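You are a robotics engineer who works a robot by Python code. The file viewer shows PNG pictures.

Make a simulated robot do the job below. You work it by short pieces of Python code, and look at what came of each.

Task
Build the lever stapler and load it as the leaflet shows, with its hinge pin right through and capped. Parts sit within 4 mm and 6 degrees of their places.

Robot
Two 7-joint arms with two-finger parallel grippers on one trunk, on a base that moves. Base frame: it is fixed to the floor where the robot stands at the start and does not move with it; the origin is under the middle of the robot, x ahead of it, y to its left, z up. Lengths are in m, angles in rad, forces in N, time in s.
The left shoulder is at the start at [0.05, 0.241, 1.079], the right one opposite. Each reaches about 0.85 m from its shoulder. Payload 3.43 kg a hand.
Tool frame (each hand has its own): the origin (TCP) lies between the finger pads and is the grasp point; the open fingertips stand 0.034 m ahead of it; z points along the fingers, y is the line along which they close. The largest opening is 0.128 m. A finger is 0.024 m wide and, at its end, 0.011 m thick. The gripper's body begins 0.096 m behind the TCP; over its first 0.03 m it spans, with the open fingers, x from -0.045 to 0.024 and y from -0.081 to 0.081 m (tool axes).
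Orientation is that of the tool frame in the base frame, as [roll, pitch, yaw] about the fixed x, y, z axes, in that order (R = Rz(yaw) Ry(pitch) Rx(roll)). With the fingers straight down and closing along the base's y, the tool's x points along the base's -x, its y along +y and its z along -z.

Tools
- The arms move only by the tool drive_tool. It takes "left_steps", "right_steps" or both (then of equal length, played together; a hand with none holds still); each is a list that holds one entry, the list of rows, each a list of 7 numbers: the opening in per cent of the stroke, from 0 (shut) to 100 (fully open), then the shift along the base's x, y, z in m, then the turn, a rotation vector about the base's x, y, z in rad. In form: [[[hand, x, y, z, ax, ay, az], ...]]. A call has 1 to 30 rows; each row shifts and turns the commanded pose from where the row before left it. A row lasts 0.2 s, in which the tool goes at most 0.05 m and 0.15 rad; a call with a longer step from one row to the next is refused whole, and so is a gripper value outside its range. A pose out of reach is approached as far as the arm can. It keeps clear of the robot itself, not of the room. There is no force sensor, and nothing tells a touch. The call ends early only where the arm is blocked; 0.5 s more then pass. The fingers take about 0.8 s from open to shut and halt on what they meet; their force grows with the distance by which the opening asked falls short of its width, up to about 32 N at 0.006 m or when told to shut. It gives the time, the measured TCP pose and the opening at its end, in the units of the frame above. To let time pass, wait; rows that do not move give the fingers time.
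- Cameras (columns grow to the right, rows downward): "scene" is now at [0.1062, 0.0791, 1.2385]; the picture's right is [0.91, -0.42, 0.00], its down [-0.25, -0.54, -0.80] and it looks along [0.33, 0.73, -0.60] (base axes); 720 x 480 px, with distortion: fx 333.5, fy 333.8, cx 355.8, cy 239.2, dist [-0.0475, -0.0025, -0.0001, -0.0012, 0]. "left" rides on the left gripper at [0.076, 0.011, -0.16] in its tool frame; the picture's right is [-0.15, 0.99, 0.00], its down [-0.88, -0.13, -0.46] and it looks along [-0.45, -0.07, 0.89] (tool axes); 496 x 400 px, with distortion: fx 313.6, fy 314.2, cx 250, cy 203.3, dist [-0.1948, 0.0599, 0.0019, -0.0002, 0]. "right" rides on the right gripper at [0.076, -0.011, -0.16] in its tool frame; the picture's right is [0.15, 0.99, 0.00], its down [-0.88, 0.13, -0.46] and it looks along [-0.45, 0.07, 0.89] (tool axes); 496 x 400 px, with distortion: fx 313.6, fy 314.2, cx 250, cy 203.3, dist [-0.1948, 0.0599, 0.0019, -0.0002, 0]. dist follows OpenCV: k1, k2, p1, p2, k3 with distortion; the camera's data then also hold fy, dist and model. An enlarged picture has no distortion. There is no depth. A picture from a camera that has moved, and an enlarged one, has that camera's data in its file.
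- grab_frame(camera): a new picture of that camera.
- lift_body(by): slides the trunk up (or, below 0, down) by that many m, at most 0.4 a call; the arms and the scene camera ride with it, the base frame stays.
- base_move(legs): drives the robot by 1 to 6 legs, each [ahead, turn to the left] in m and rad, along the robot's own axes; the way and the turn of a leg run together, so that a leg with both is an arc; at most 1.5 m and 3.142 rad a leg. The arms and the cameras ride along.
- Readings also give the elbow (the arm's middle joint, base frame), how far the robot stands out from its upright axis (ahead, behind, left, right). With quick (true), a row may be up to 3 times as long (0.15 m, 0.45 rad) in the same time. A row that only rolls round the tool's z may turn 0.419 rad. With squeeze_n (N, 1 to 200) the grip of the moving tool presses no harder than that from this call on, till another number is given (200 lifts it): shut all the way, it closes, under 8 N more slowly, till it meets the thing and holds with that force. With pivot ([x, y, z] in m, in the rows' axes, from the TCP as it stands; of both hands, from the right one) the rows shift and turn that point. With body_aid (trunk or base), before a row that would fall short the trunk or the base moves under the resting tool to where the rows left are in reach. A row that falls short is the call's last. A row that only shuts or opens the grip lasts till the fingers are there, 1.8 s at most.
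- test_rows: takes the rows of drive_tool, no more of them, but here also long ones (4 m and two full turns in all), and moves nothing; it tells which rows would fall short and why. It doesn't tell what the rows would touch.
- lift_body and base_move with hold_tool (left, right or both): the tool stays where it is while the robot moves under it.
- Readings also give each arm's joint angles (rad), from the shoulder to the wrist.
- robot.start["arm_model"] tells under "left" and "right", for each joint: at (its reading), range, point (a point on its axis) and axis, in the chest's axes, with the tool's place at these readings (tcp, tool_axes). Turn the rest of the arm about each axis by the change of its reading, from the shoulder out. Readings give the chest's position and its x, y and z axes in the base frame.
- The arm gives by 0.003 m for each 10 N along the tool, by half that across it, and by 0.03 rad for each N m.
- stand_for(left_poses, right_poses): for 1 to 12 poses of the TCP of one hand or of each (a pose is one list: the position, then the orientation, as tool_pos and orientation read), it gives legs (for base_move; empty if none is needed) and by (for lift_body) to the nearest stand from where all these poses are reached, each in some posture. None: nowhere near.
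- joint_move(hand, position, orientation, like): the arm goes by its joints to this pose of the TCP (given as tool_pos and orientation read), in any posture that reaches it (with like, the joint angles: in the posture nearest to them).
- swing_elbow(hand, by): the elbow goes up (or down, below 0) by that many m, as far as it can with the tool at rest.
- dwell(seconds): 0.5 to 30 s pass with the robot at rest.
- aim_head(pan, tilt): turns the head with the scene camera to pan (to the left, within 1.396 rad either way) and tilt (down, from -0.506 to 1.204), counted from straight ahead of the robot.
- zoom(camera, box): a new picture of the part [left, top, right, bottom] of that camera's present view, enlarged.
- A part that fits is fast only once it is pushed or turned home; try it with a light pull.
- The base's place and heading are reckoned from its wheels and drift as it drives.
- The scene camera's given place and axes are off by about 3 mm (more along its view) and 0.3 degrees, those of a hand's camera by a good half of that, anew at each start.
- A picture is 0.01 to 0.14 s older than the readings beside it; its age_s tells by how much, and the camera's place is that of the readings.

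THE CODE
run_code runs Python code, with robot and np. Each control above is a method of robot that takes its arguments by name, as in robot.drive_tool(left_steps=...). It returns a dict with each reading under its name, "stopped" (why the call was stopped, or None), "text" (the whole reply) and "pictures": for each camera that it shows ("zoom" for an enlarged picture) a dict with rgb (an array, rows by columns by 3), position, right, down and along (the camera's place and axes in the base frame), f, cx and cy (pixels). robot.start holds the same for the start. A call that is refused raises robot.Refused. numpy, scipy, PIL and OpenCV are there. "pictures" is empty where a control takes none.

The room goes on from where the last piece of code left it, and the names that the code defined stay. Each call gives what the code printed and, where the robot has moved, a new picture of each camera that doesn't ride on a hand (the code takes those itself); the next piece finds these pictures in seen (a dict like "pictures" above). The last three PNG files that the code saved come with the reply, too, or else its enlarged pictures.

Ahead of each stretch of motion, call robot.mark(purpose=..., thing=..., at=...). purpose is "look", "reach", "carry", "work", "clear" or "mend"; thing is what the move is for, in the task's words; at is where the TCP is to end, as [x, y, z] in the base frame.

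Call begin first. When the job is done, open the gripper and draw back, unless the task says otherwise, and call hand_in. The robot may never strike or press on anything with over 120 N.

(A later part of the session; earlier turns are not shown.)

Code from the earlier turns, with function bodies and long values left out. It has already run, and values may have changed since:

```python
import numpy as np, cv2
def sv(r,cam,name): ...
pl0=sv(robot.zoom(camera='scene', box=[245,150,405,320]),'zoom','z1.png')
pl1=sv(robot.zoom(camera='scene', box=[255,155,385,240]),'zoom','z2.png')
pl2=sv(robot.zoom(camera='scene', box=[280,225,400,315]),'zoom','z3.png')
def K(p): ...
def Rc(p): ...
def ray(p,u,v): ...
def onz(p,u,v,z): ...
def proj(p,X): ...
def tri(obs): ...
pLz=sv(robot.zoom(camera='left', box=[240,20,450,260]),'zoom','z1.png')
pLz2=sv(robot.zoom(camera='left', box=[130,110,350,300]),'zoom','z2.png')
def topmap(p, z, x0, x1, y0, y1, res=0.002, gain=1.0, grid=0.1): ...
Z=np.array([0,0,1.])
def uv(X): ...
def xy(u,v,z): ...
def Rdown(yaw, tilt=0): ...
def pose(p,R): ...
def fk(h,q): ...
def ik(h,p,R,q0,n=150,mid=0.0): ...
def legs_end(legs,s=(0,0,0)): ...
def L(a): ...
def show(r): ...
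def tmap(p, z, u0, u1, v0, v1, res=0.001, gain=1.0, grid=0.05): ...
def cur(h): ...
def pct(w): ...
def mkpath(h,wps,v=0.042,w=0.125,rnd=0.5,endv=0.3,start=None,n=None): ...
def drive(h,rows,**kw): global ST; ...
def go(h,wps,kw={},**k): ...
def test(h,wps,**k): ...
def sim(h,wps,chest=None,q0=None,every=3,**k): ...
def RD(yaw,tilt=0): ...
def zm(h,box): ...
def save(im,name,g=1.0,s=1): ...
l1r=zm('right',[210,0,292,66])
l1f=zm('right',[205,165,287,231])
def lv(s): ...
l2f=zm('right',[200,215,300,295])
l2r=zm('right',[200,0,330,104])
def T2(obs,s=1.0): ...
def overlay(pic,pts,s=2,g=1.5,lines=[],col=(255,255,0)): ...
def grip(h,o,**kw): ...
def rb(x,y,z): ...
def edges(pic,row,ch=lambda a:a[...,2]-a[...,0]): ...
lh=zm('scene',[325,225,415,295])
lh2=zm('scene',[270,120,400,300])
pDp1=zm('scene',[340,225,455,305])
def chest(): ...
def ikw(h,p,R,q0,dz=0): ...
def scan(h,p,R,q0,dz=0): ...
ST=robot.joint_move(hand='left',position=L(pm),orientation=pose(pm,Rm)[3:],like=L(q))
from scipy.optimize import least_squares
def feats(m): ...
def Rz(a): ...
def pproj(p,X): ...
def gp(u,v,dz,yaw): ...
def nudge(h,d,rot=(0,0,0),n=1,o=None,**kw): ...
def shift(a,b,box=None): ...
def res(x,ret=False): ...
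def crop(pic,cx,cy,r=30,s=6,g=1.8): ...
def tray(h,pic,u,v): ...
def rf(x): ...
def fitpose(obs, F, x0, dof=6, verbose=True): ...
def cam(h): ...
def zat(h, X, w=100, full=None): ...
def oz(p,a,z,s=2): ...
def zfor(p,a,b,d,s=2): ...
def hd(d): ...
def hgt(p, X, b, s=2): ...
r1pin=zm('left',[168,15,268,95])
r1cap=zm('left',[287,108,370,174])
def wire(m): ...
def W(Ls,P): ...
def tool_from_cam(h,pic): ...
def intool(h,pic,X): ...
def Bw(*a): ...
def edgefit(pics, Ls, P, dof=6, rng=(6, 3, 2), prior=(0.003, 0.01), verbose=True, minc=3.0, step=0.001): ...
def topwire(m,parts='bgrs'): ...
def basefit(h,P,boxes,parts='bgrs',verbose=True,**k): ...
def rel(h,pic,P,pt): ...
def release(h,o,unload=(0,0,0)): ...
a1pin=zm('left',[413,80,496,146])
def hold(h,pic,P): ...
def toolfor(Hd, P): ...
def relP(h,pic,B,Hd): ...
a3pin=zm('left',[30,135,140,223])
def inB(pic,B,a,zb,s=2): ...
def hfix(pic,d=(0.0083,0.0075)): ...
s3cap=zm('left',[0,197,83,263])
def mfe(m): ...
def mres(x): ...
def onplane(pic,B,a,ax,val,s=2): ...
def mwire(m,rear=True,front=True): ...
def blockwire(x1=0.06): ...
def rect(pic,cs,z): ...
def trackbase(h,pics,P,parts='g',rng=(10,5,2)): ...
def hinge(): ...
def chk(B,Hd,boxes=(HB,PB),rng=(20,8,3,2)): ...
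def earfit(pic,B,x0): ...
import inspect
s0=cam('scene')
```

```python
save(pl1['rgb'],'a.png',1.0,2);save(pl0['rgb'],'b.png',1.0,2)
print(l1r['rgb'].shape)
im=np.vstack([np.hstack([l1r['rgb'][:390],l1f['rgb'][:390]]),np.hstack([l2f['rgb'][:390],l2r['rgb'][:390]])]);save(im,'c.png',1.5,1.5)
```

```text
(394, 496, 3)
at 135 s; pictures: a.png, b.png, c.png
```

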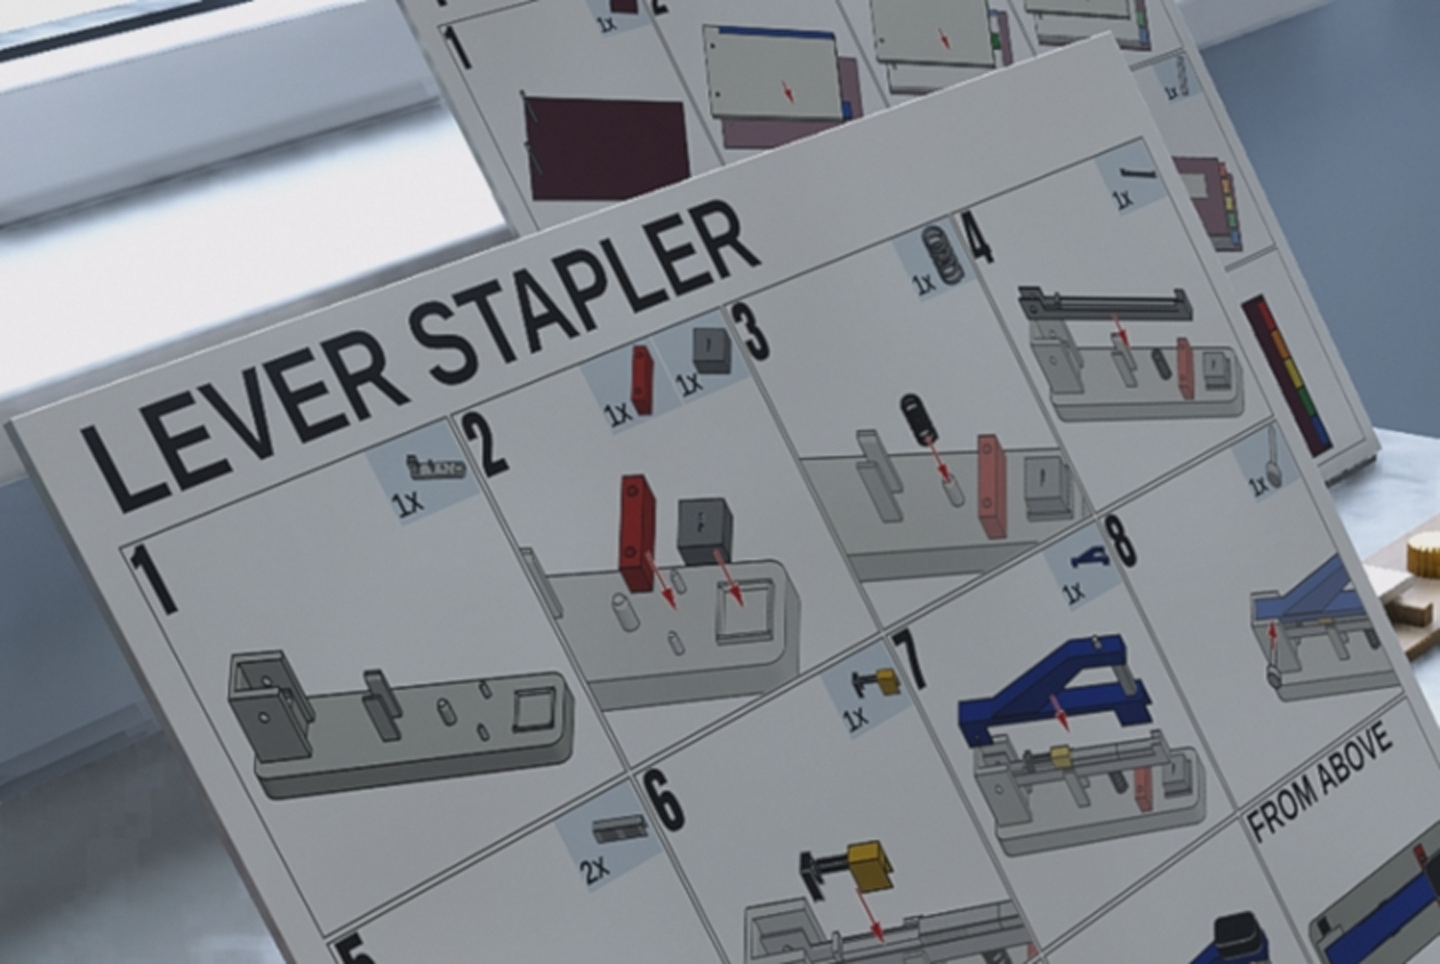

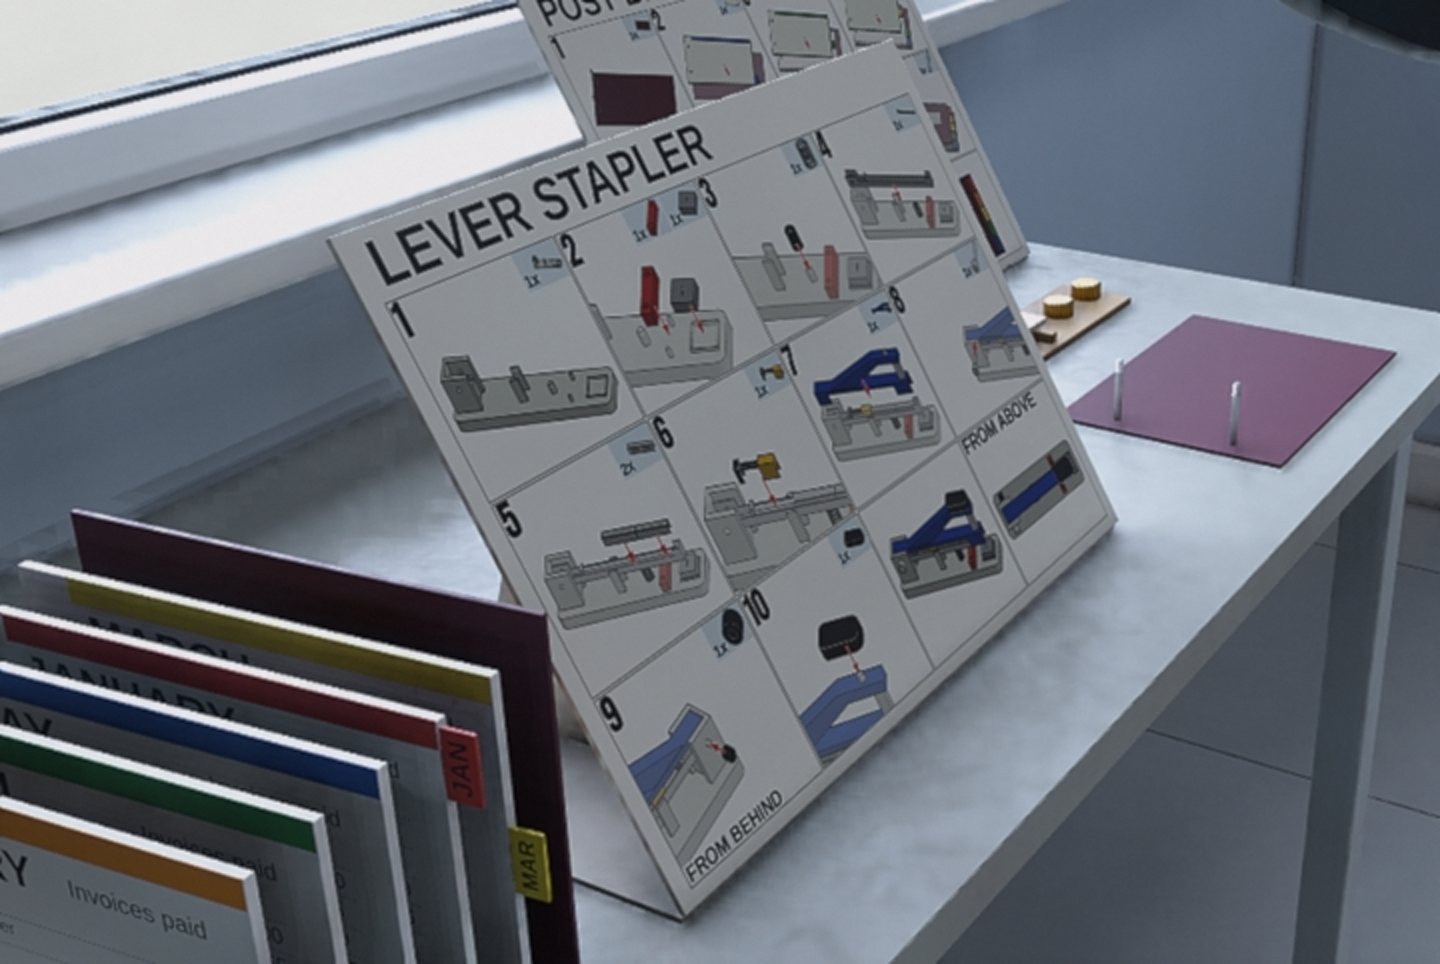

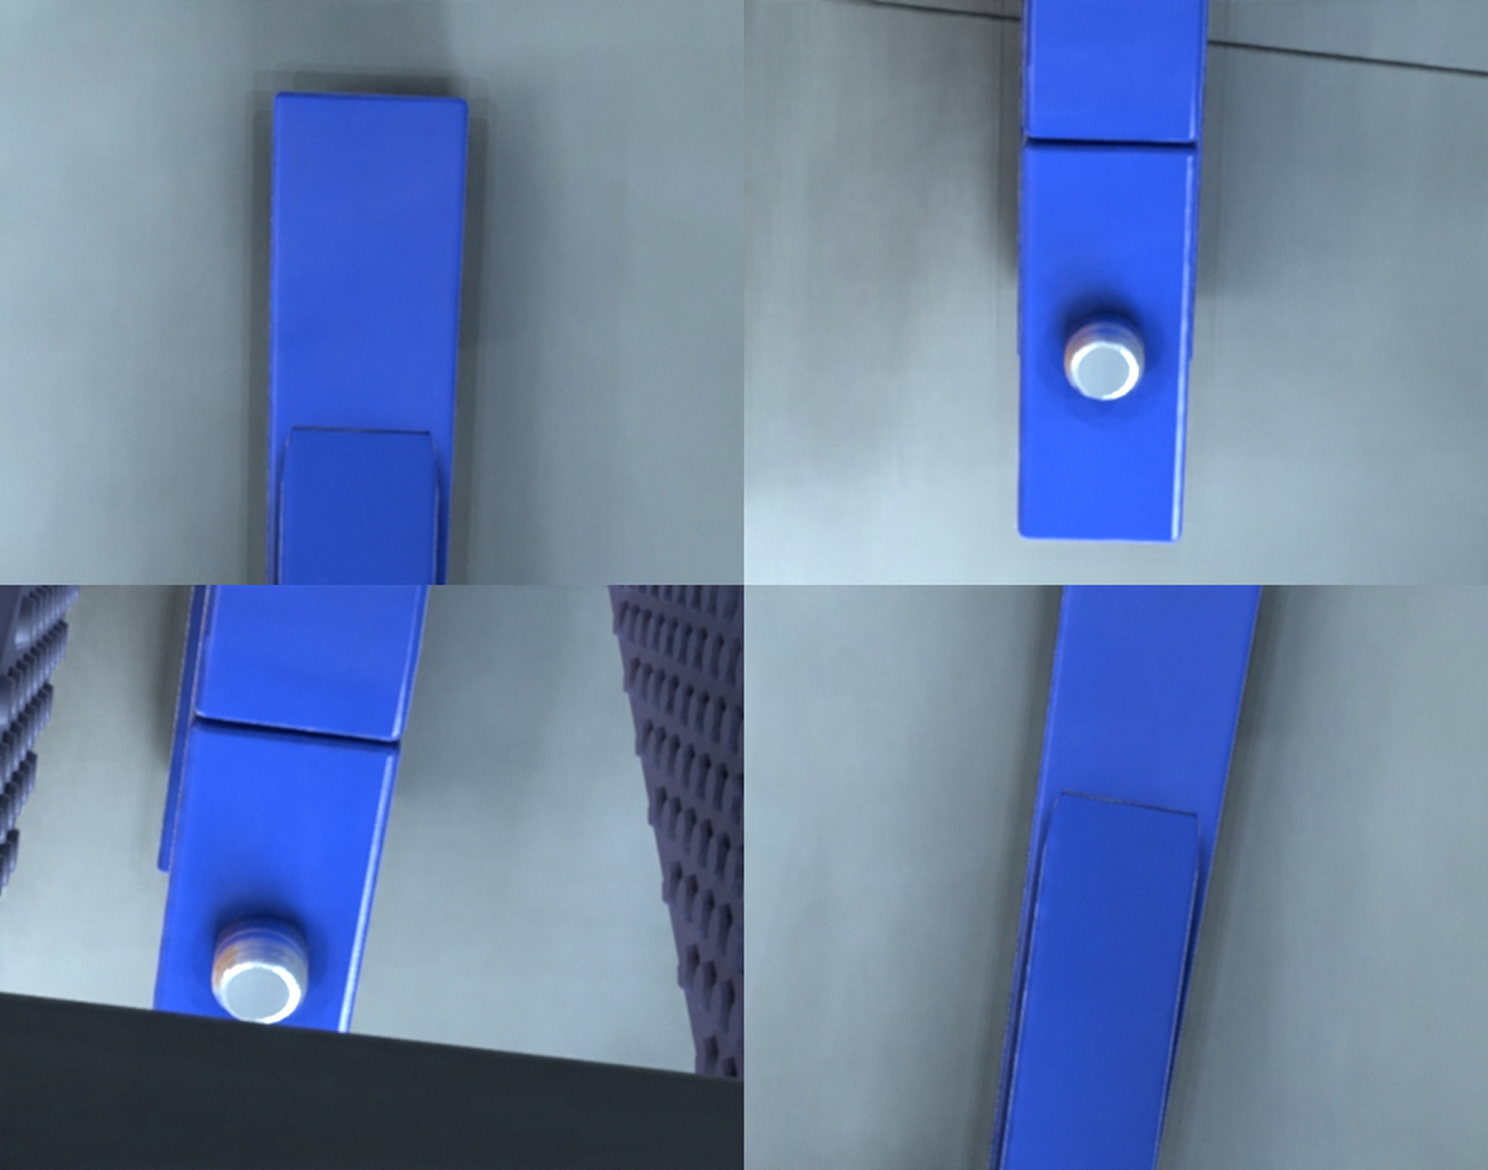

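```python
am=robot.start['arm_model']
print([j['range'] for j in am['left']['joints']] if 'joints' in am['left'] else am['left'])
print([j['range'] for j in am['right']['joints']] if 'joints' in am['right'] else '')
q0=np.array(ST['left_joint angles']);print(np.round([uv(p) for p in ikw('left',*cur('left'),q0)[2]],3))
q0=np.array(ST['right_joint angles']);print(np.round([uv(p) for p in ikw('right',*cur('right'),q0)[2]],3))
```

```text
{'at': [-0.05899, 2.14379, 0.34069, 1.7935, 2.19004, -1.67045, 0.37263], 'range': [[-1.15192, 2.96706], [-0.40143, 2.56563], [-2.56563, 2.56563], [0.03491, 2.51327], [-2.86234, 2.86234], [-2.00713, 2.00713], [-3.00197, 3.00197]], 'point': [[0.05, 0.1767, 0.0], [0.05, 0.2411, 0.0], [0.053, 0.3193, 0.0503], [0.0791, 0.498, 0.1723], [0.1729, 0.4788, 0.1934], [0.3619, 0.4049, 0.2137], [0.3619, 0.4049, 0.1587]], 'axis': [[0.0, -1.0, 0.0], [0.9983, 0.0, -0.059], [-0.032, -0.8402, -0.5413], [0.2869, 0.511, -0.8103], [-0.9267, 0.3623, -0.0996], [-0.3641, -0.9314, -0.0001], [-0.0001, 0.0, 1.0]], 'slides': [False, False, False, False, False, False, False], 'tcp': [0.362, 0.4049, -0.0223], 'tool_axes': [[-1.0, 0.0, -0.0001], [0.0, 1.0, 0.0], [0.0001, 0.0, -1.0]]}

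[[0.27  0.522 1.218]
 [0.271 0.586 1.218]
 [0.343 0.641 1.198]
 [0.523 0.753 1.148]
 [0.566 0.667 1.131]
 [0.617 0.471 1.106]
 [0.617 0.471 1.051]]
[[ 0.267  0.168  1.218]
 [ 0.267  0.104  1.218]
 [ 0.287  0.017  1.244]
 [ 0.349 -0.179  1.317]
 [ 0.42  -0.128  1.361]
 [ 0.549  0.011  1.435]
 [ 0.549  0.011  1.38 ]]
at 135 s; pictures: none, as the robot has not moved
```

```python
def tryik(h,p,R,q0,lab='',dz=0):
    q,e,pts=ikw(h,p,R,q0,dz);print(lab,'e%.4f'%e,np.round(q,2),'elb',np.round(uv(pts[3]),2),'wr',np.round(uv(pts[5]),2));return q
qL=np.array(ST['left_joint angles']);qR=np.array(ST['right_joint angles'])
for al in (0.5,0.785,1.0):
    print('alpha',al)
    R=RD(-0.7,al);q=tryik('left',xy(0.711,0.25,0.798)-R[:,2]*0.026,R,qL,'cap pick')
    R=RD(np.pi/2,-(np.pi/2-al));q1=tryik('left',xy(0.5375,0.52,0.833)-R[:,2]*0.026,R,qL,'cap place A')
    R=RD(-np.pi/2,(np.pi/2-al));q2=tryik('left',xy(0.5375,0.52,0.833)-R[:,2]*0.026,R,qL,'cap place B')
    R=RD(np.pi/2+0.3,-al);q=tryik('left',xy(0.711,0.25,0.798)-R[:,2]*0.026,R,q1,'cap pick B')
    R=RD(0.3,al);q=tryik('right',xy(0.735,0.355,0.853)-R[:,2]*0.026,R,qR,'pin pick')
    R=RD(-np.pi/2,-(np.pi/2-al));q1=tryik('right',xy(0.5375,0.385,0.833)-R[:,2]*0.026,R,q,'pin start A')
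    R=RD(np.pi/2,(np.pi/2-al));q2=tryik('right',xy(0.5375,0.385,0.833)-R[:,2]*0.026,R,q,'pin start B')
tryik('right',xy(0.652,0.4715,0.878),RD(0),qR,'lever')
```

```text
alpha 0.5
cap pick e0.0000 [ 1.21  0.17 -1.74  1.52  0.82 -0.99  0.9 ] elb [0.56 0.62 1.1 ] wr [0.61 0.33 1.03]
cap place A e0.0000 [ 0.59  1.3  -1.32  1.82  2.54 -0.79  1.19] elb [0.33 0.88 1.14] wr [0.54 0.75 0.96]
cap place B e0.0000 [ 0.84  1.31 -1.62  1.82  2.65 -0.76 -2.04] elb [0.35 0.88 1.15] wr [0.54 0.75 0.96]
cap pick B e0.0000 [ 0.9   0.2  -1.24  1.38  1.   -1.11  2.92] elb [0.52 0.63 1.03] wr [0.67 0.37 1.03]
pin pick e0.0000 [ 1.68  0.17 -2.14  1.71 -2.13  0.9  -1.6 ] elb [0.57 0.07 1.24] wr [0.61 0.32 1.08]
pin start A e0.0000 [ 0.94  0.8  -1.74  1.94 -1.21  0.27 -1.15] elb [ 0.45 -0.11  1.08] wr [0.54 0.16 0.96]
pin start B e0.0000 [ 1.28  0.7  -2.16  1.94 -2.83 -0.12 -2.5 ] elb [ 0.5  -0.08  1.14] wr [0.54 0.16 0.96]
alpha 0.785
cap pick e0.0000 [ 1.1   0.29 -1.8   1.68  0.3  -0.85  1.22] elb [0.54 0.65 1.08] wr [0.57 0.37 0.98]
cap place A e0.0000 [ 0.77  1.34 -1.39  2.04  1.98 -0.71  1.8 ] elb [0.34 0.88 1.16] wr [0.54 0.71 1.02]
cap place B e0.0000 [ 1.12  1.34 -1.79  2.04  2.07 -0.63 -1.4 ] elb [0.35 0.88 1.18] wr [0.54 0.71 1.02]
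cap pick B e0.0000 [ 0.97  0.39 -1.49  1.47  1.21 -0.6   2.89] elb [0.51 0.68 1.05] wr [0.66 0.43 0.98]
pin pick e0.0001 [ 1.58  0.21 -2.2   1.87 -2.69  1.06 -1.21] elb [0.57 0.05 1.21] wr [0.56 0.3  1.04]
pin start A e0.0000 [ 1.03  0.72 -1.68  2.06 -1.96  0.6  -0.27] elb [ 0.48 -0.09  1.09] wr [0.54 0.2  1.02]
pin start B e0.0000 [ 1.62  0.47 -2.38  2.06 -2.79  0.13 -2.22] elb [ 0.55 -0.02  1.22] wr [0.54 0.2  1.02]
alpha 1.0
cap pick e0.0000 [ 0.96  0.35 -1.8   1.69 -0.15 -0.78  1.45] elb [0.51 0.67 1.04] wr [0.54 0.39 0.94]
cap place A e0.0000 [ 0.9   1.29 -1.43  2.16  1.57 -0.83  2.27] elb [0.36 0.88 1.16] wr [0.54 0.66 1.05]
cap place B e0.0000 [ 1.23  1.29 -1.81  2.16  1.62 -0.73 -0.87] elb [0.37 0.88 1.18] wr [0.54 0.66 1.05]
cap pick B e0.0000 [ 0.81  0.44 -1.39  1.45  1.46 -0.4   2.5 ] elb [0.48 0.7  1.02] wr [0.65 0.46 0.94]
pin pick e0.0147 [ 1.75 -0.11 -2.54  1.89 -2.83  1.16 -0.66] elb [0.57 0.15 1.26] wr [0.52 0.3  1.  ]
pin start A e0.0000 [ 1.36  0.54 -1.93  2.07 -2.02  0.69  0.08] elb [ 0.53 -0.04  1.15] wr [0.54 0.24 1.05]
pin start B e0.0000 [ 1.89  0.14 -2.53  2.07 -2.83  0.16 -1.81] elb [0.57 0.07 1.3 ] wr [0.54 0.24 1.05]
lever e0.0000 [ 1.61 -0.28 -2.02  1.09 -1.31  1.19 -1.83] elb [0.56 0.21 1.22] wr [0.65 0.47 1.11]
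at 135 s; pictures: none, as the robot has not moved
```

```python
h0=hfix(s0)
for n,a,z in [('corner floor',(345,583),0),('wall floor',(252,800),0),('leaf BL',(1016,823),0.782),('foot',(932,605),0.782),('foot2',(1060,583),0.782),('tableL1',(330,820),0.782),('tableL2',(470,450),0.782),('cap',(852,533),0.802),('pin',(748,470),0.858)]:
    print(n,uv(oz(h0,a,z)))
ims=[cv2.resize(p['rgb'],(496,394)) for p in (r1cap,s3cap,r1pin,a3pin,a1pin,pDp1)]
save(np.vstack([np.hstack(ims[:3]),np.hstack(ims[3:])]),'a.png',1.8,1)
for p in (r1cap,s3cap,r1pin,a3pin,a1pin,pDp1): print(uv(p['position']),round(p['f']),p['rgb'].shape)
```

```text
corner floor [ 0.9722  1.2632 -0.    ]
wall floor [0.505  1.2596 0.    ]
leaf BL [0.4636 0.1256 0.782 ]
foot [0.6479 0.1762 0.782 ]
foot2 [0.6816 0.0492 0.782 ]
tableL1 [0.4155 0.6647 0.782 ]
tableL2 [0.7898 0.6646 0.782 ]
cap [0.7082 0.2531 0.802 ]
pin [0.7329 0.3577 0.858 ]
[0.7462 0.3385 1.0464] 1747 (394, 496, 3)
[0.5968 0.4833 1.0271] 1437 (394, 496, 3)
[0.7462 0.3385 1.0464] 1299 (394, 496, 3)
[0.6707 0.4826 1.0067] 1170 (394, 496, 3)
[0.5266 0.3976 1.0355] 1382 (394, 496, 3)
[0.3613 0.3521 1.3585] 1998 (482, 720, 3)
at 135 s; pictures: a.png
```

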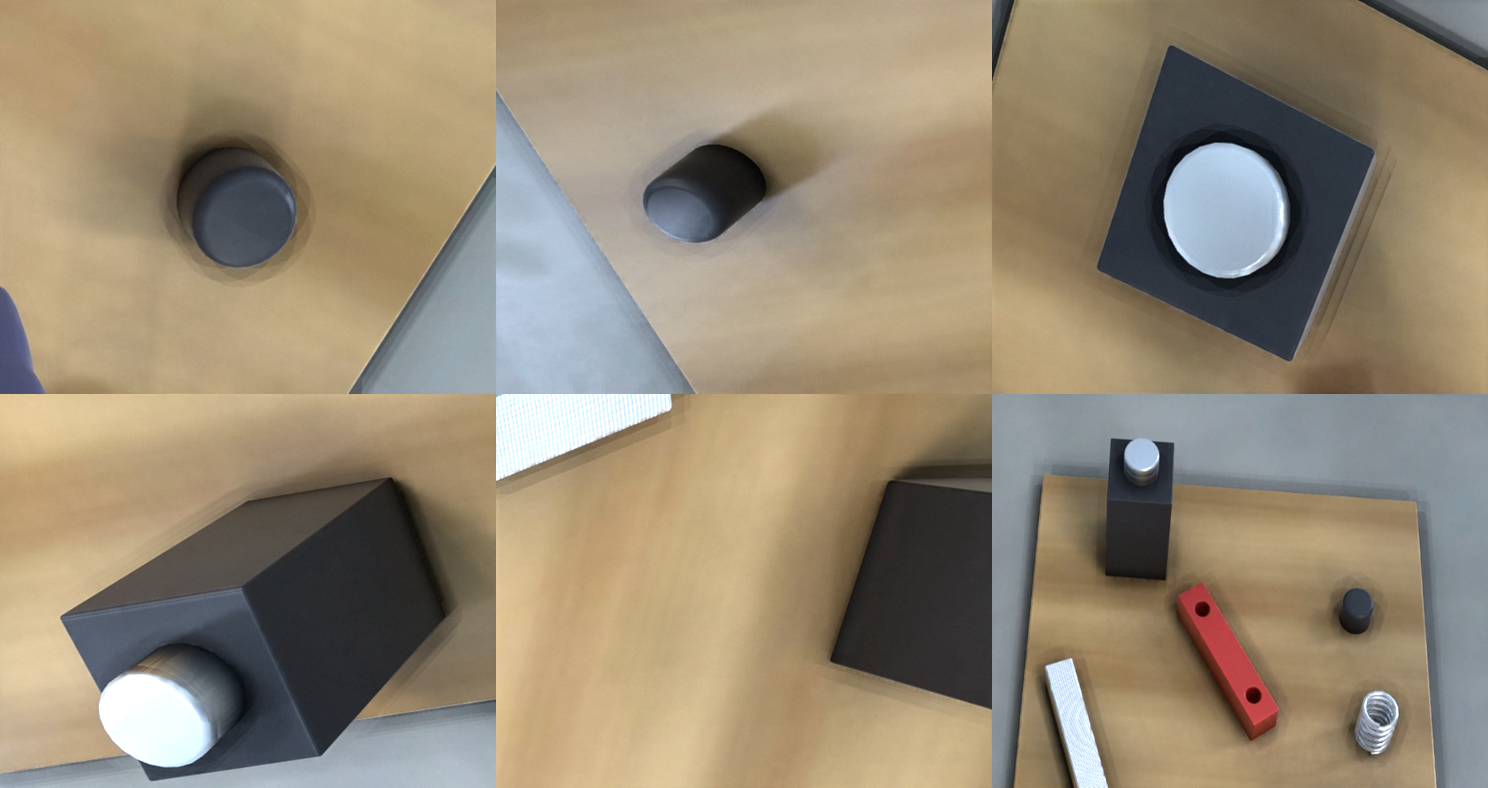

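```python
ANG=np.linspace(0,2*np.pi,48,endpoint=False);DIRS=np.c_[np.cos(ANG),np.sin(ANG)]
def cylpts(c,ax,r,h,e=0.001,n=72):
    ax=np.array(ax,float);ax/=np.linalg.norm(ax);a=np.cross(ax,[0.3,0.5,0.81]);a/=np.linalg.norm(a);b=np.cross(ax,a)
    t=np.linspace(0,2*np.pi,n+1);ring=np.cos(t)[:,None]*a+np.sin(t)[:,None]*b
    prof=[(r-e,0),(r-0.3*e,0.3*e),(r,e),(r,h-e),(r-0.3*e,h-0.3*e),(r-e,h)]
    return np.array([c+ring*rr+ax*z for rr,z in prof])
def blob(mask,seed):
    n,lab=cv2.connectedComponents(mask.astype(np.uint8));m=lab==lab[int(seed[1]),int(seed[0])]
    return np.argwhere(m)[:,::-1].astype(float)
def supp(P): return (P@DIRS.T).max(0)
def capmask(p):
    im=cv2.GaussianBlur(p['rgb'].astype(np.float32),(0,0),0.8);return cv2.morphologyEx(((im[...,0]-im[...,2])<14).astype(np.uint8),cv2.MORPH_OPEN,np.ones((3,3)))
obs=[(p,supp(blob(capmask(p),s))+0.3) for p,s in ((r1cap,(245,215)),(s3cap,(190,215)))]
def f(x):
    return np.concatenate([supp(pproj(p,cylpts(xy(x[0]+k*x[4],x[1]+k*x[5],0.790),Z,x[2],x[3]).reshape(-1,3)))-o for k,(p,o) in enumerate(obs)])
s=least_squares(f,[0.711,0.25,0.0075,0.014,0,0],x_scale=0.001,loss='soft_l1');print(np.round(s.x,4),np.abs(s.fun).max());cx=s.x
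save(np.hstack([overlay(p,[],2,1.8,cylpts(xy(cx[0]+k*cx[4],cx[1]+k*cx[5],0.790),Z,cx[2],cx[3])[[2,3]])[200:620,200:700] for k,(p,o) in enumerate(obs)]),'a.png')
# pin holder
o1=[(1171-992,45),(1375-992,151),(1293-992,361),(1097-992,268)]
o2=[(61,618-394),(244,588-394),(320,755-394),(150,780-394)]
for z in (0.845,0.85,0.855):
    print(z,[uv(onz(r1pin,*a,z))[:2] for a in o1],[uv(onz(a3pin,*a,z))[:2] for a in o2])
print([uv(onz(a3pin,*a,0.79))[:2] for a in [(249,500-394),(392,478-394),(446,617-394)]])
print(T2 and tri([(r1pin,1227-992,210),(a3pin,163,715-394)]),uv(tri([(r1pin,1227-992,210),(a3pin,163,715-394)])[0]))
```

```text
[ 0.7158  0.2633  0.0036  0.0648 -0.0067  0.0041] 212.39658803536693
0.845 [array([0.7496, 0.3707]), array([0.7499, 0.3411]), array([0.7204, 0.3405]), array([0.72  , 0.3705])] [array([0.7215, 0.343 ]), array([0.7211, 0.3725]), array([0.7503, 0.3726]), array([0.7506, 0.3434])]
0.85 [array([0.7495, 0.3699]), array([0.7499, 0.3411]), array([0.7211, 0.3405]), array([0.7206, 0.3697])] [array([0.7199, 0.3473]), array([0.7195, 0.3759]), array([0.7478, 0.376 ]), array([0.7482, 0.3477])]
0.855 [array([0.7494, 0.3691]), array([0.7498, 0.341 ]), array([0.7217, 0.3404]), array([0.7213, 0.3689])] [array([0.7184, 0.3517]), array([0.7179, 0.3793]), array([0.7454, 0.3794]), array([0.7457, 0.352 ])]
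[array([0.721 , 0.3436]), array([0.721 , 0.3725]), array([0.7503, 0.373 ])]
(array([0.51833739, 0.63222279, 0.85225727]), [array([-0.6, -7. ]), array([-4.8, -3.8])]) [0.7358 0.3564 0.8523]
at 135 s; pictures: a.png
```

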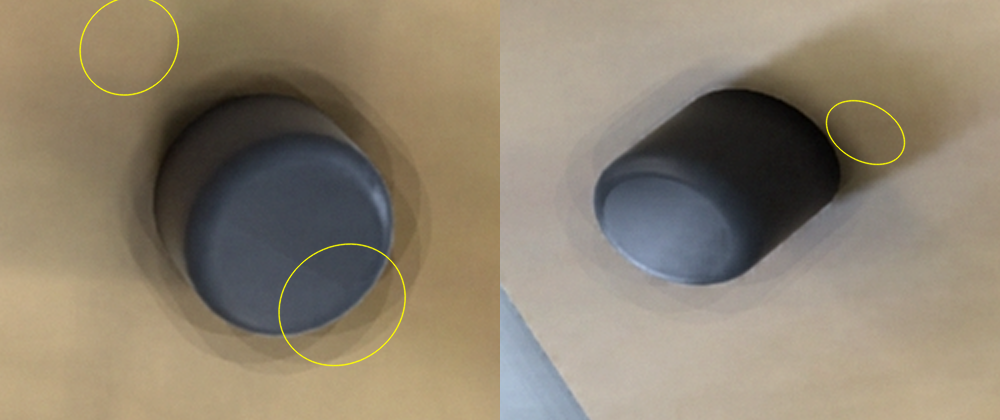

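```python
ANG=np.linspace(0,2*np.pi,360,endpoint=False);DIRS=np.c_[np.cos(ANG),np.sin(ANG)]
def sdist(P,pts): return (np.array(pts)@DIRS.T-supp(P)).max(1)
def px(pts,off=(0,0),s=2): return (np.array(pts,float)+off+.5)/s-.5
obs=[(r1cap,px([(154,205),(262,95),(394,225),(283,334),(182,130),(207,303),(366,160),(365,295)],(200,200))),(s3cap,px([(594,200),(735,89),(840,175),(700,284),(652,138),(790,235),(615,250),(810,118)],(-300,200)))]
def f(x):
    return np.concatenate([sdist(pproj(p,cylpts(xy(x[0]+k*x[4],x[1]+k*x[5],0.790),Z,x[2],x[3]).reshape(-1,3)),o) for k,(p,o) in enumerate(obs)])
s=least_squares(f,[0.711,0.25,0.0075,0.014,0,0],x_scale=0.001,loss='soft_l1');print(np.round(s.x,4),np.abs(s.fun).max());cx=s.x
save(np.hstack([overlay(p,[],2,1.8,cylpts(xy(cx[0]+k*cx[4],cx[1]+k*cx[5],0.790),Z,cx[2],cx[3])[[2,3]])[200:620,200:700] for k,(p,o) in enumerate(obs)]),'a.png')
save(a3pin['rgb'][200:394,20:320],'b.png',1.8,4)
```

```text
[ 0.7103  0.2492  0.0073  0.0133 -0.0003  0.0068] 1.9775737760179197
at 135 s; pictures: a.png, b.png
```

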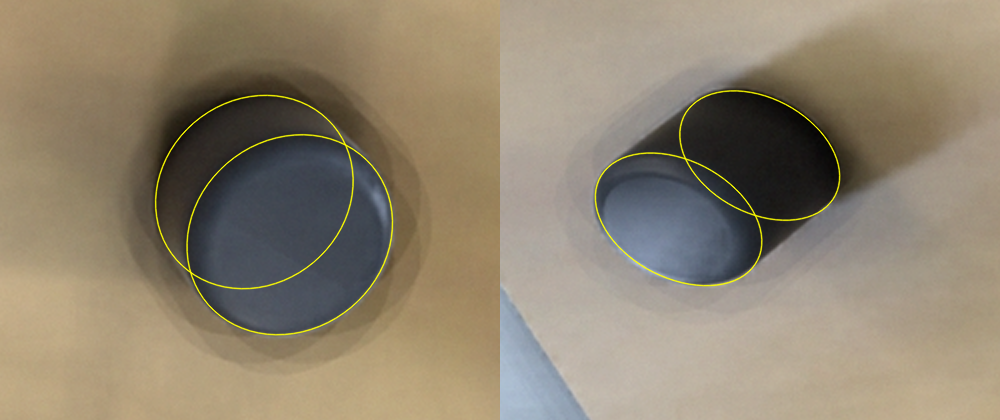

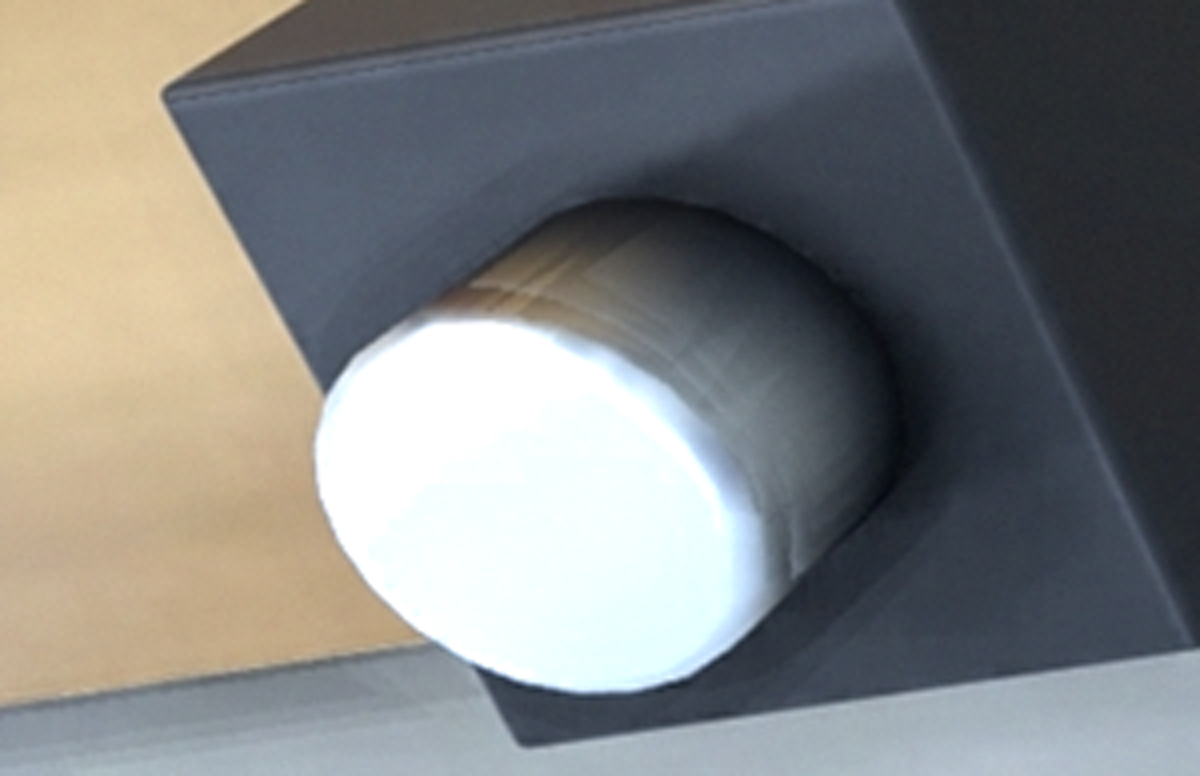

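```python
CAP=xy(0.7103,0.251,0.797);AL=0.5
Rcap=RD(-0.5,AL);cin=np.array([0.002,0,0.0315]);pcap=CAP-Rcap@cin;print(uv(pcap))
p0,R0=cur('left')
wps=[(p0+Z*0.04,R0,19,0.03),(xy(0.645,0.38,0.925),RD(-0.3,0.28),26),(pcap-Rcap[:,2]*0.03+Z*0.01,Rcap,26)]
q=sim('left',wps);test('left',wps)
Rw=RD(np.pi/2,-(np.pi/2-AL))
wps2=[(pcap+Z*0.06,Rcap),(xy(0.62,0.42,0.96),RD(0.5,0.0)),(xy(0.55,0.60,0.93),RD(1.4,-0.8)),(xy(0.5375,0.62,0.88),Rw)]
q=sim('left',wps2,q0=q,start=(pcap,Rcap))
```

```text
[0.6986 0.2574 0.8256]
3 tcp [0.63 0.44 0.91] elb [0.54 0.74 1.17] wr [0.61 0.45 1.15] [ 1.38  0.58 -1.58  1.98  1.29 -1.5   1.32] e0.000
6 tcp [0.65 0.36 0.91] elb [0.56 0.68 1.16] wr [0.58 0.39 1.14] [ 1.38  0.39 -1.63  1.93  1.06 -1.4   1.26] e0.000
9 tcp [0.68 0.27 0.87] elb [0.57 0.62 1.13] wr [0.59 0.33 1.08] [ 1.29  0.18 -1.72  1.7   0.81 -1.21  1.21] e0.000
10 tcp [0.69 0.26 0.86] elb [0.57 0.61 1.13] wr [0.59 0.32 1.07] [ 1.28  0.16 -1.73  1.67  0.79 -1.18  1.2 ] e0.000
10 every row is in reach
3 tcp [0.69 0.28 0.89] elb [0.57 0.62 1.14] wr [0.6  0.32 1.11] [ 1.33  0.17 -1.66  1.69  0.91 -1.29  1.25] e0.000
6 tcp [0.66 0.33 0.92] elb [0.57 0.65 1.15] wr [0.6  0.35 1.15] [ 1.34  0.27 -1.55  1.79  1.08 -1.5   1.5 ] e0.000
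9 tcp [0.64 0.39 0.94] elb [0.56 0.68 1.15] wr [0.61 0.39 1.18] [ 1.34  0.39 -1.44  1.87  1.28 -1.65  1.75] e0.000
12 tcp [0.61 0.44 0.96] elb [0.53 0.74 1.15] wr [0.62 0.46 1.19] [ 1.29  0.6  -1.33  1.95  1.46 -1.66  1.92] e0.000
15 tcp [0.59 0.5  0.95] elb [0.46 0.82 1.14] wr [0.62 0.57 1.17] [ 1.13  0.93 -1.21  2.02  1.63 -1.48  1.92] e0.000
18 tcp [0.57 0.55 0.94] elb [0.37 0.87 1.15] wr [0.61 0.68 1.13] [ 0.94  1.24 -1.13  2.01  1.89 -1.27  1.8 ] e0.000
21 tcp [0.55 0.6  0.92] elb [0.31 0.89 1.18] wr [0.57 0.78 1.07] [ 0.72  1.46 -1.15  1.9   2.29 -1.08  1.49] e0.000
24 tcp [0.54 0.62 0.88] elb [0.31 0.89 1.18] wr [0.54 0.83 0.99] [ 0.55  1.46 -1.22  1.74  2.65 -1.01  1.1 ] e0.000
at 135 s; pictures: scene
```

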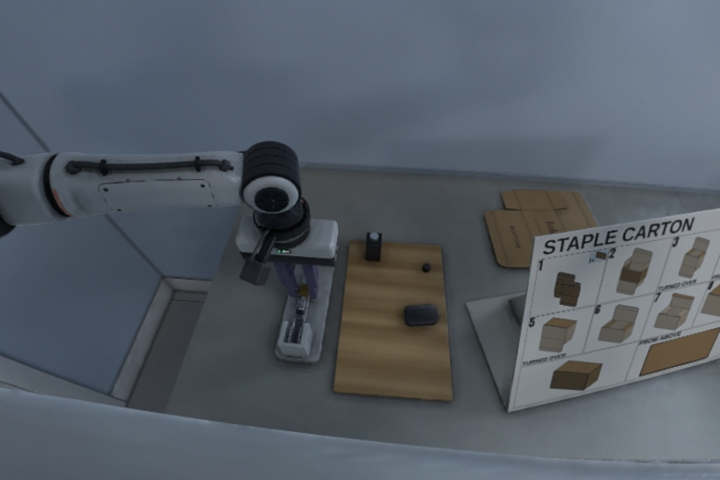

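```python
robot.mark(purpose='reach',thing='cap',at=L(pcap))
go('left',wps,rnd=0.3,kw=dict(squeeze_n=200))
c1=cam('left');c1z=zat('left',CAP,100,full=c1)
c1h=zat('scene',Bw(0.11,0,0.03),220)
save(np.hstack([c1['rgb'][:394],c1z['rgb'][:394]]),'a.png',1.8,1.5);save(c1h['rgb'],'b.png',1.6,2)
```

```text
left rows 10 err mm [-1.2  0.2 -1.7] rot [ 0.    -0.002  0.   ] at [0.6848 0.2645 0.8602] open 0.0341 q [1.281, 0.155, -1.74, 1.663, 0.785, -1.178, 1.204] elb [0.5655 0.6128 1.125 ]
at 138 s; pictures: scene, a.png, b.png
```

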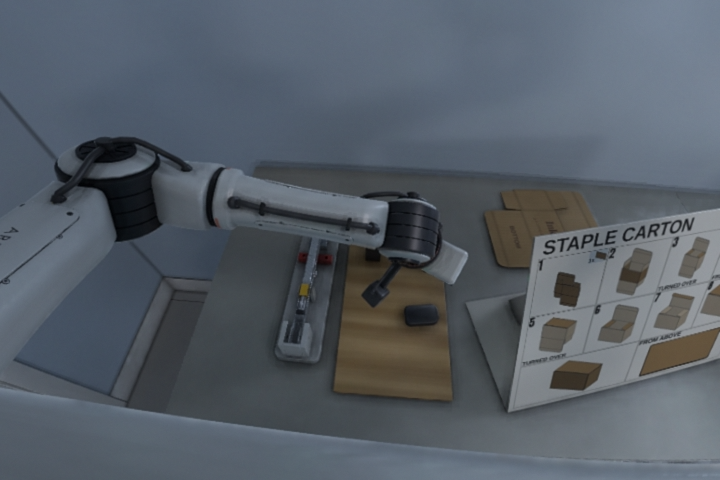

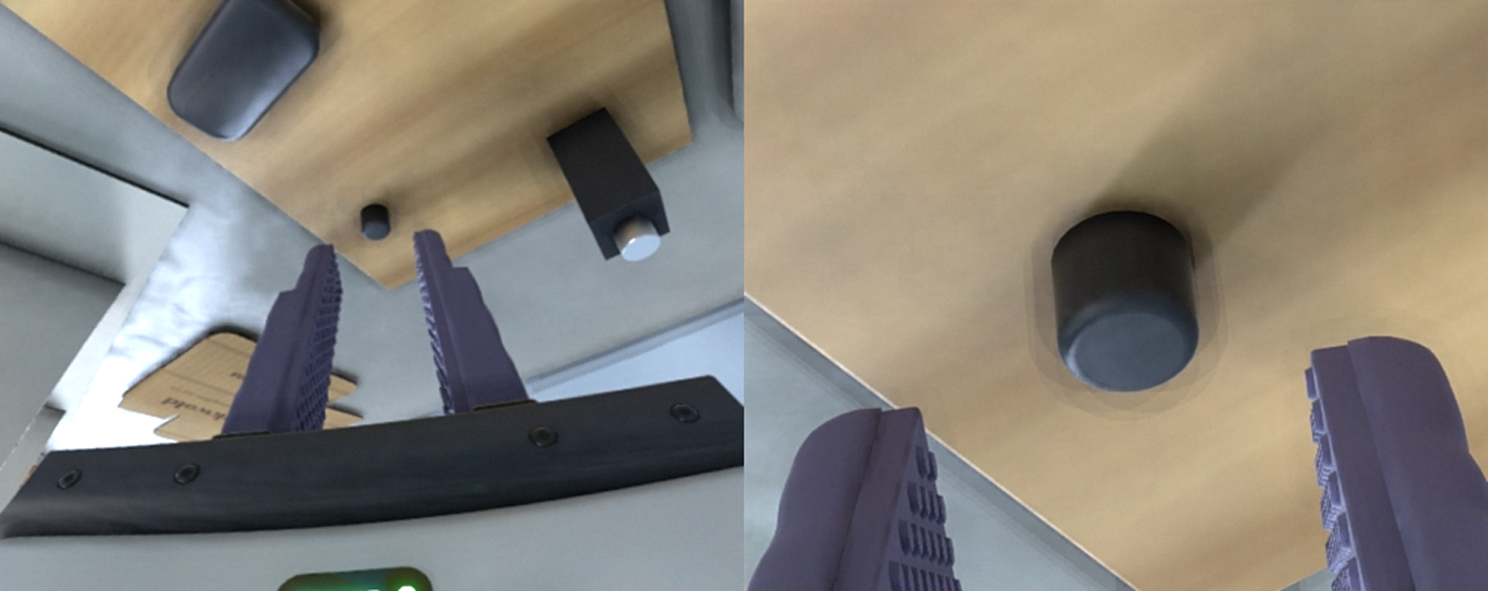

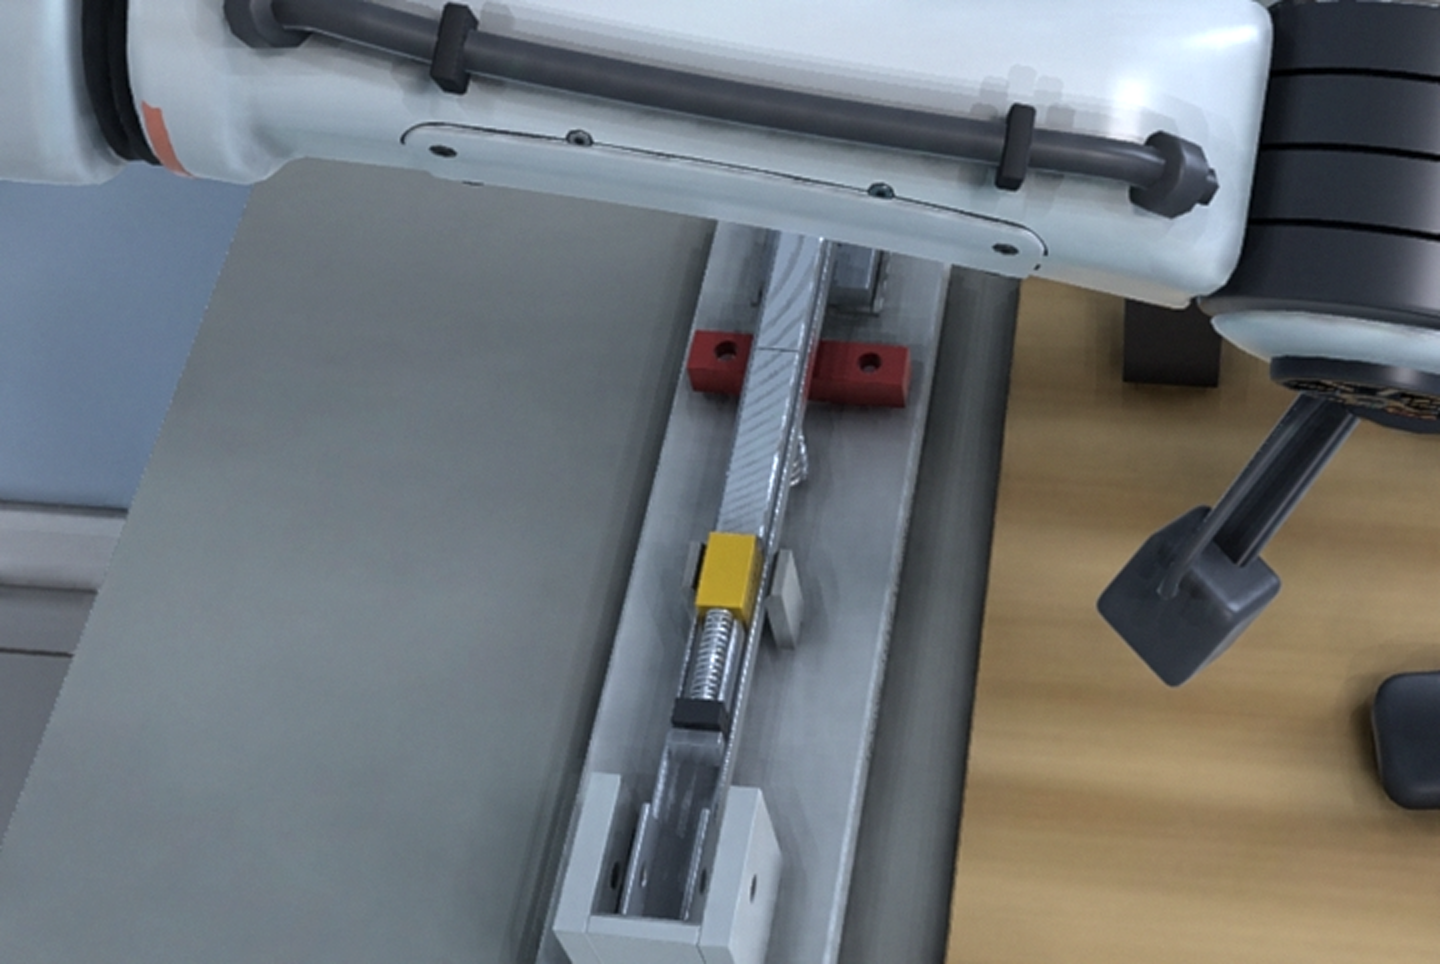

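```python
c1pin=zat('left',xy(0.7355,0.356,0.83),130,full=c1);c1pad=zat('left',xy(0.61,0.263,0.80),150,full=c1)
o=px([(1052,265),(1125,211),(1198,335),(1125,391),(1058,340),(1194,265),(1075,226),(1175,228),(1080,378),(1176,374)],(-744,0),1.5)
def f(x): return sdist(pproj(c1z,cylpts(xy(x[0],x[1],0.790),Z,x[2],x[3]).reshape(-1,3)),o)
s=least_squares(f,[0.711,0.25,0.0075,0.014],x_scale=0.001,loss='soft_l1');print(np.round(s.x,4),np.abs(s.fun).max());cx=s.x
CAP=xy(cx[0],cx[1],0.797);print('in tool',intool('left',c1z,CAP),'tool by cam',uv(tool_from_cam('left',c1z)[0]),uv(cur('left')[0]))
# fingertip corners
for a in [(917,408),(1312,350)]:
    pp=px([a],(-744,0),1.5)[0];d=cur('left')[1].T@ray(c1z,*pp);o_=intool('left',c1z,c1z['position']);print(np.round(o_+d*(0.0337-o_[2])/d[2],4))
save(np.hstack([c1pin['rgb'][:394],c1pad['rgb'][:394]]),'a.png',1.8,1.5)
```

```text
[0.7115 0.2517 0.0074 0.0127] 1.5376618883357764
in tool [0.00663269 0.0006658  0.06915246] tool by cam [0.6869 0.2642 0.8608] [0.6848 0.2645 0.8602]
[ 0.0104 -0.0178  0.0337]
[0.0105 0.0182 0.0337]
at 138 s; pictures: a.png
```

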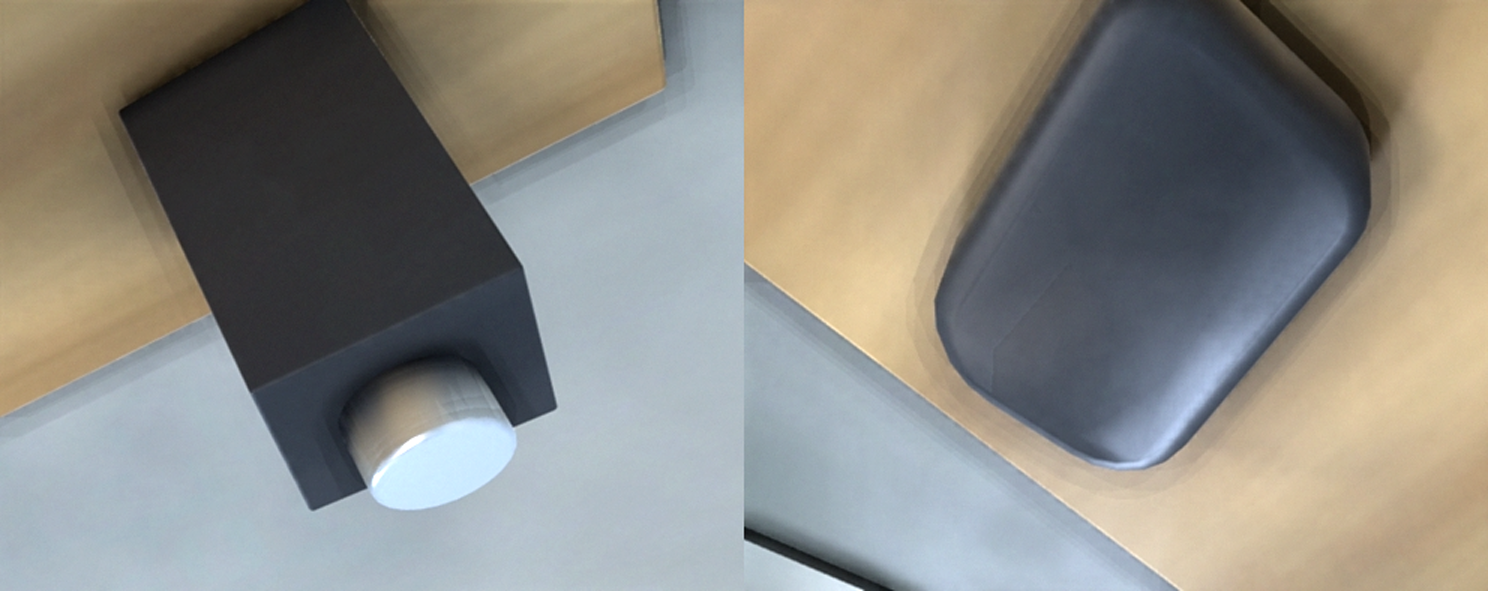

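```python
p,R=cur('left');cin=np.array([0.0062,0.0002,0.031]);d=R@(intool('left',c1z,CAP)-cin);print(uv(d))
go('left',[(p+d,R,26,0.02)])
c2=cam('left');c2z=zat('left',CAP,83,full=c2)
print(intool('left',c2z,CAP),uv(tool_from_cam('left',c2z)[0]))
save(overlay(c2z,[],2,1.8,cylpts(xy(cx[0],cx[1],0.790),Z,cx[2],cx[3])[[2,3]]),'a.png')
```

```text
[ 0.016  -0.0082 -0.0337]
left rows 3 err mm [-0.4  0.3  0.2] rot [-0.002  0.001 -0.001] at [0.7004 0.2566 0.8267] open 0.0341 q [1.222, 0.108, -1.758, 1.525, 0.754, -1.1, 1.162] elb [0.5624 0.5975 1.1102]
[0.00576202 0.00036913 0.032399  ] [0.702  0.2565 0.8282]
at 139 s; pictures: scene, a.png
```

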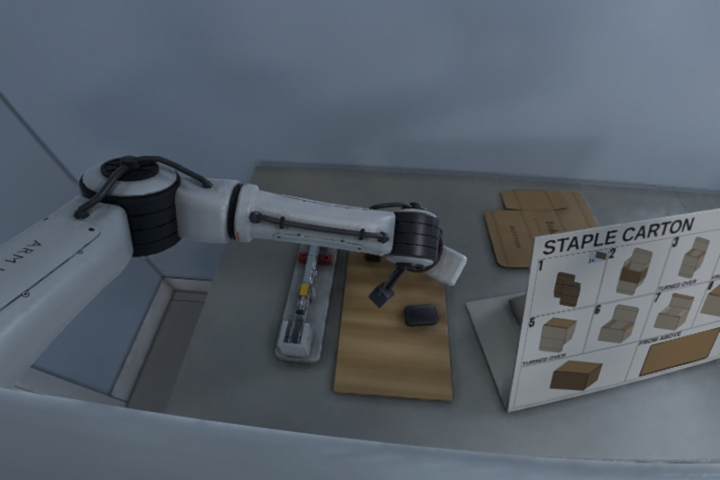

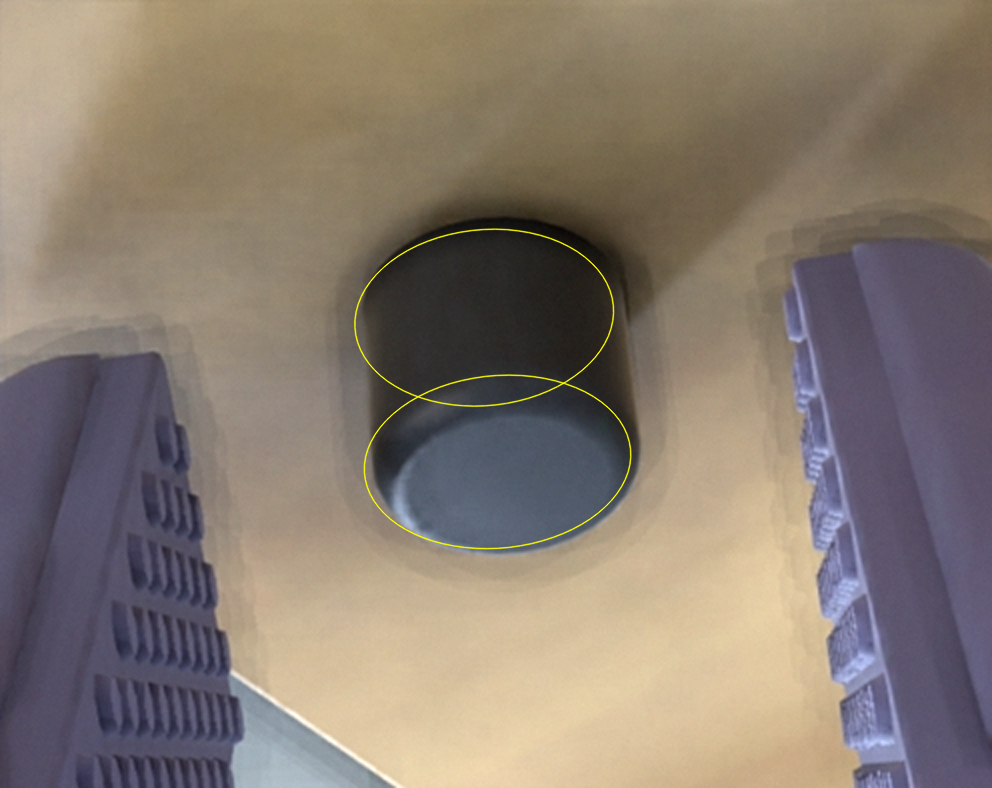

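```python
grip('left',0)
c3=cam('left');c3z=zat('left',CAP,83,full=c3)
save(np.hstack([c2z['rgb'],c3z['rgb']]),'a.png',2.2,1.5)
```

```text
opening 0.0142 [0.7014 0.2564 0.827 ] [-3.141, 0.502, 3.074]
at 140 s; pictures: scene, a.png
```

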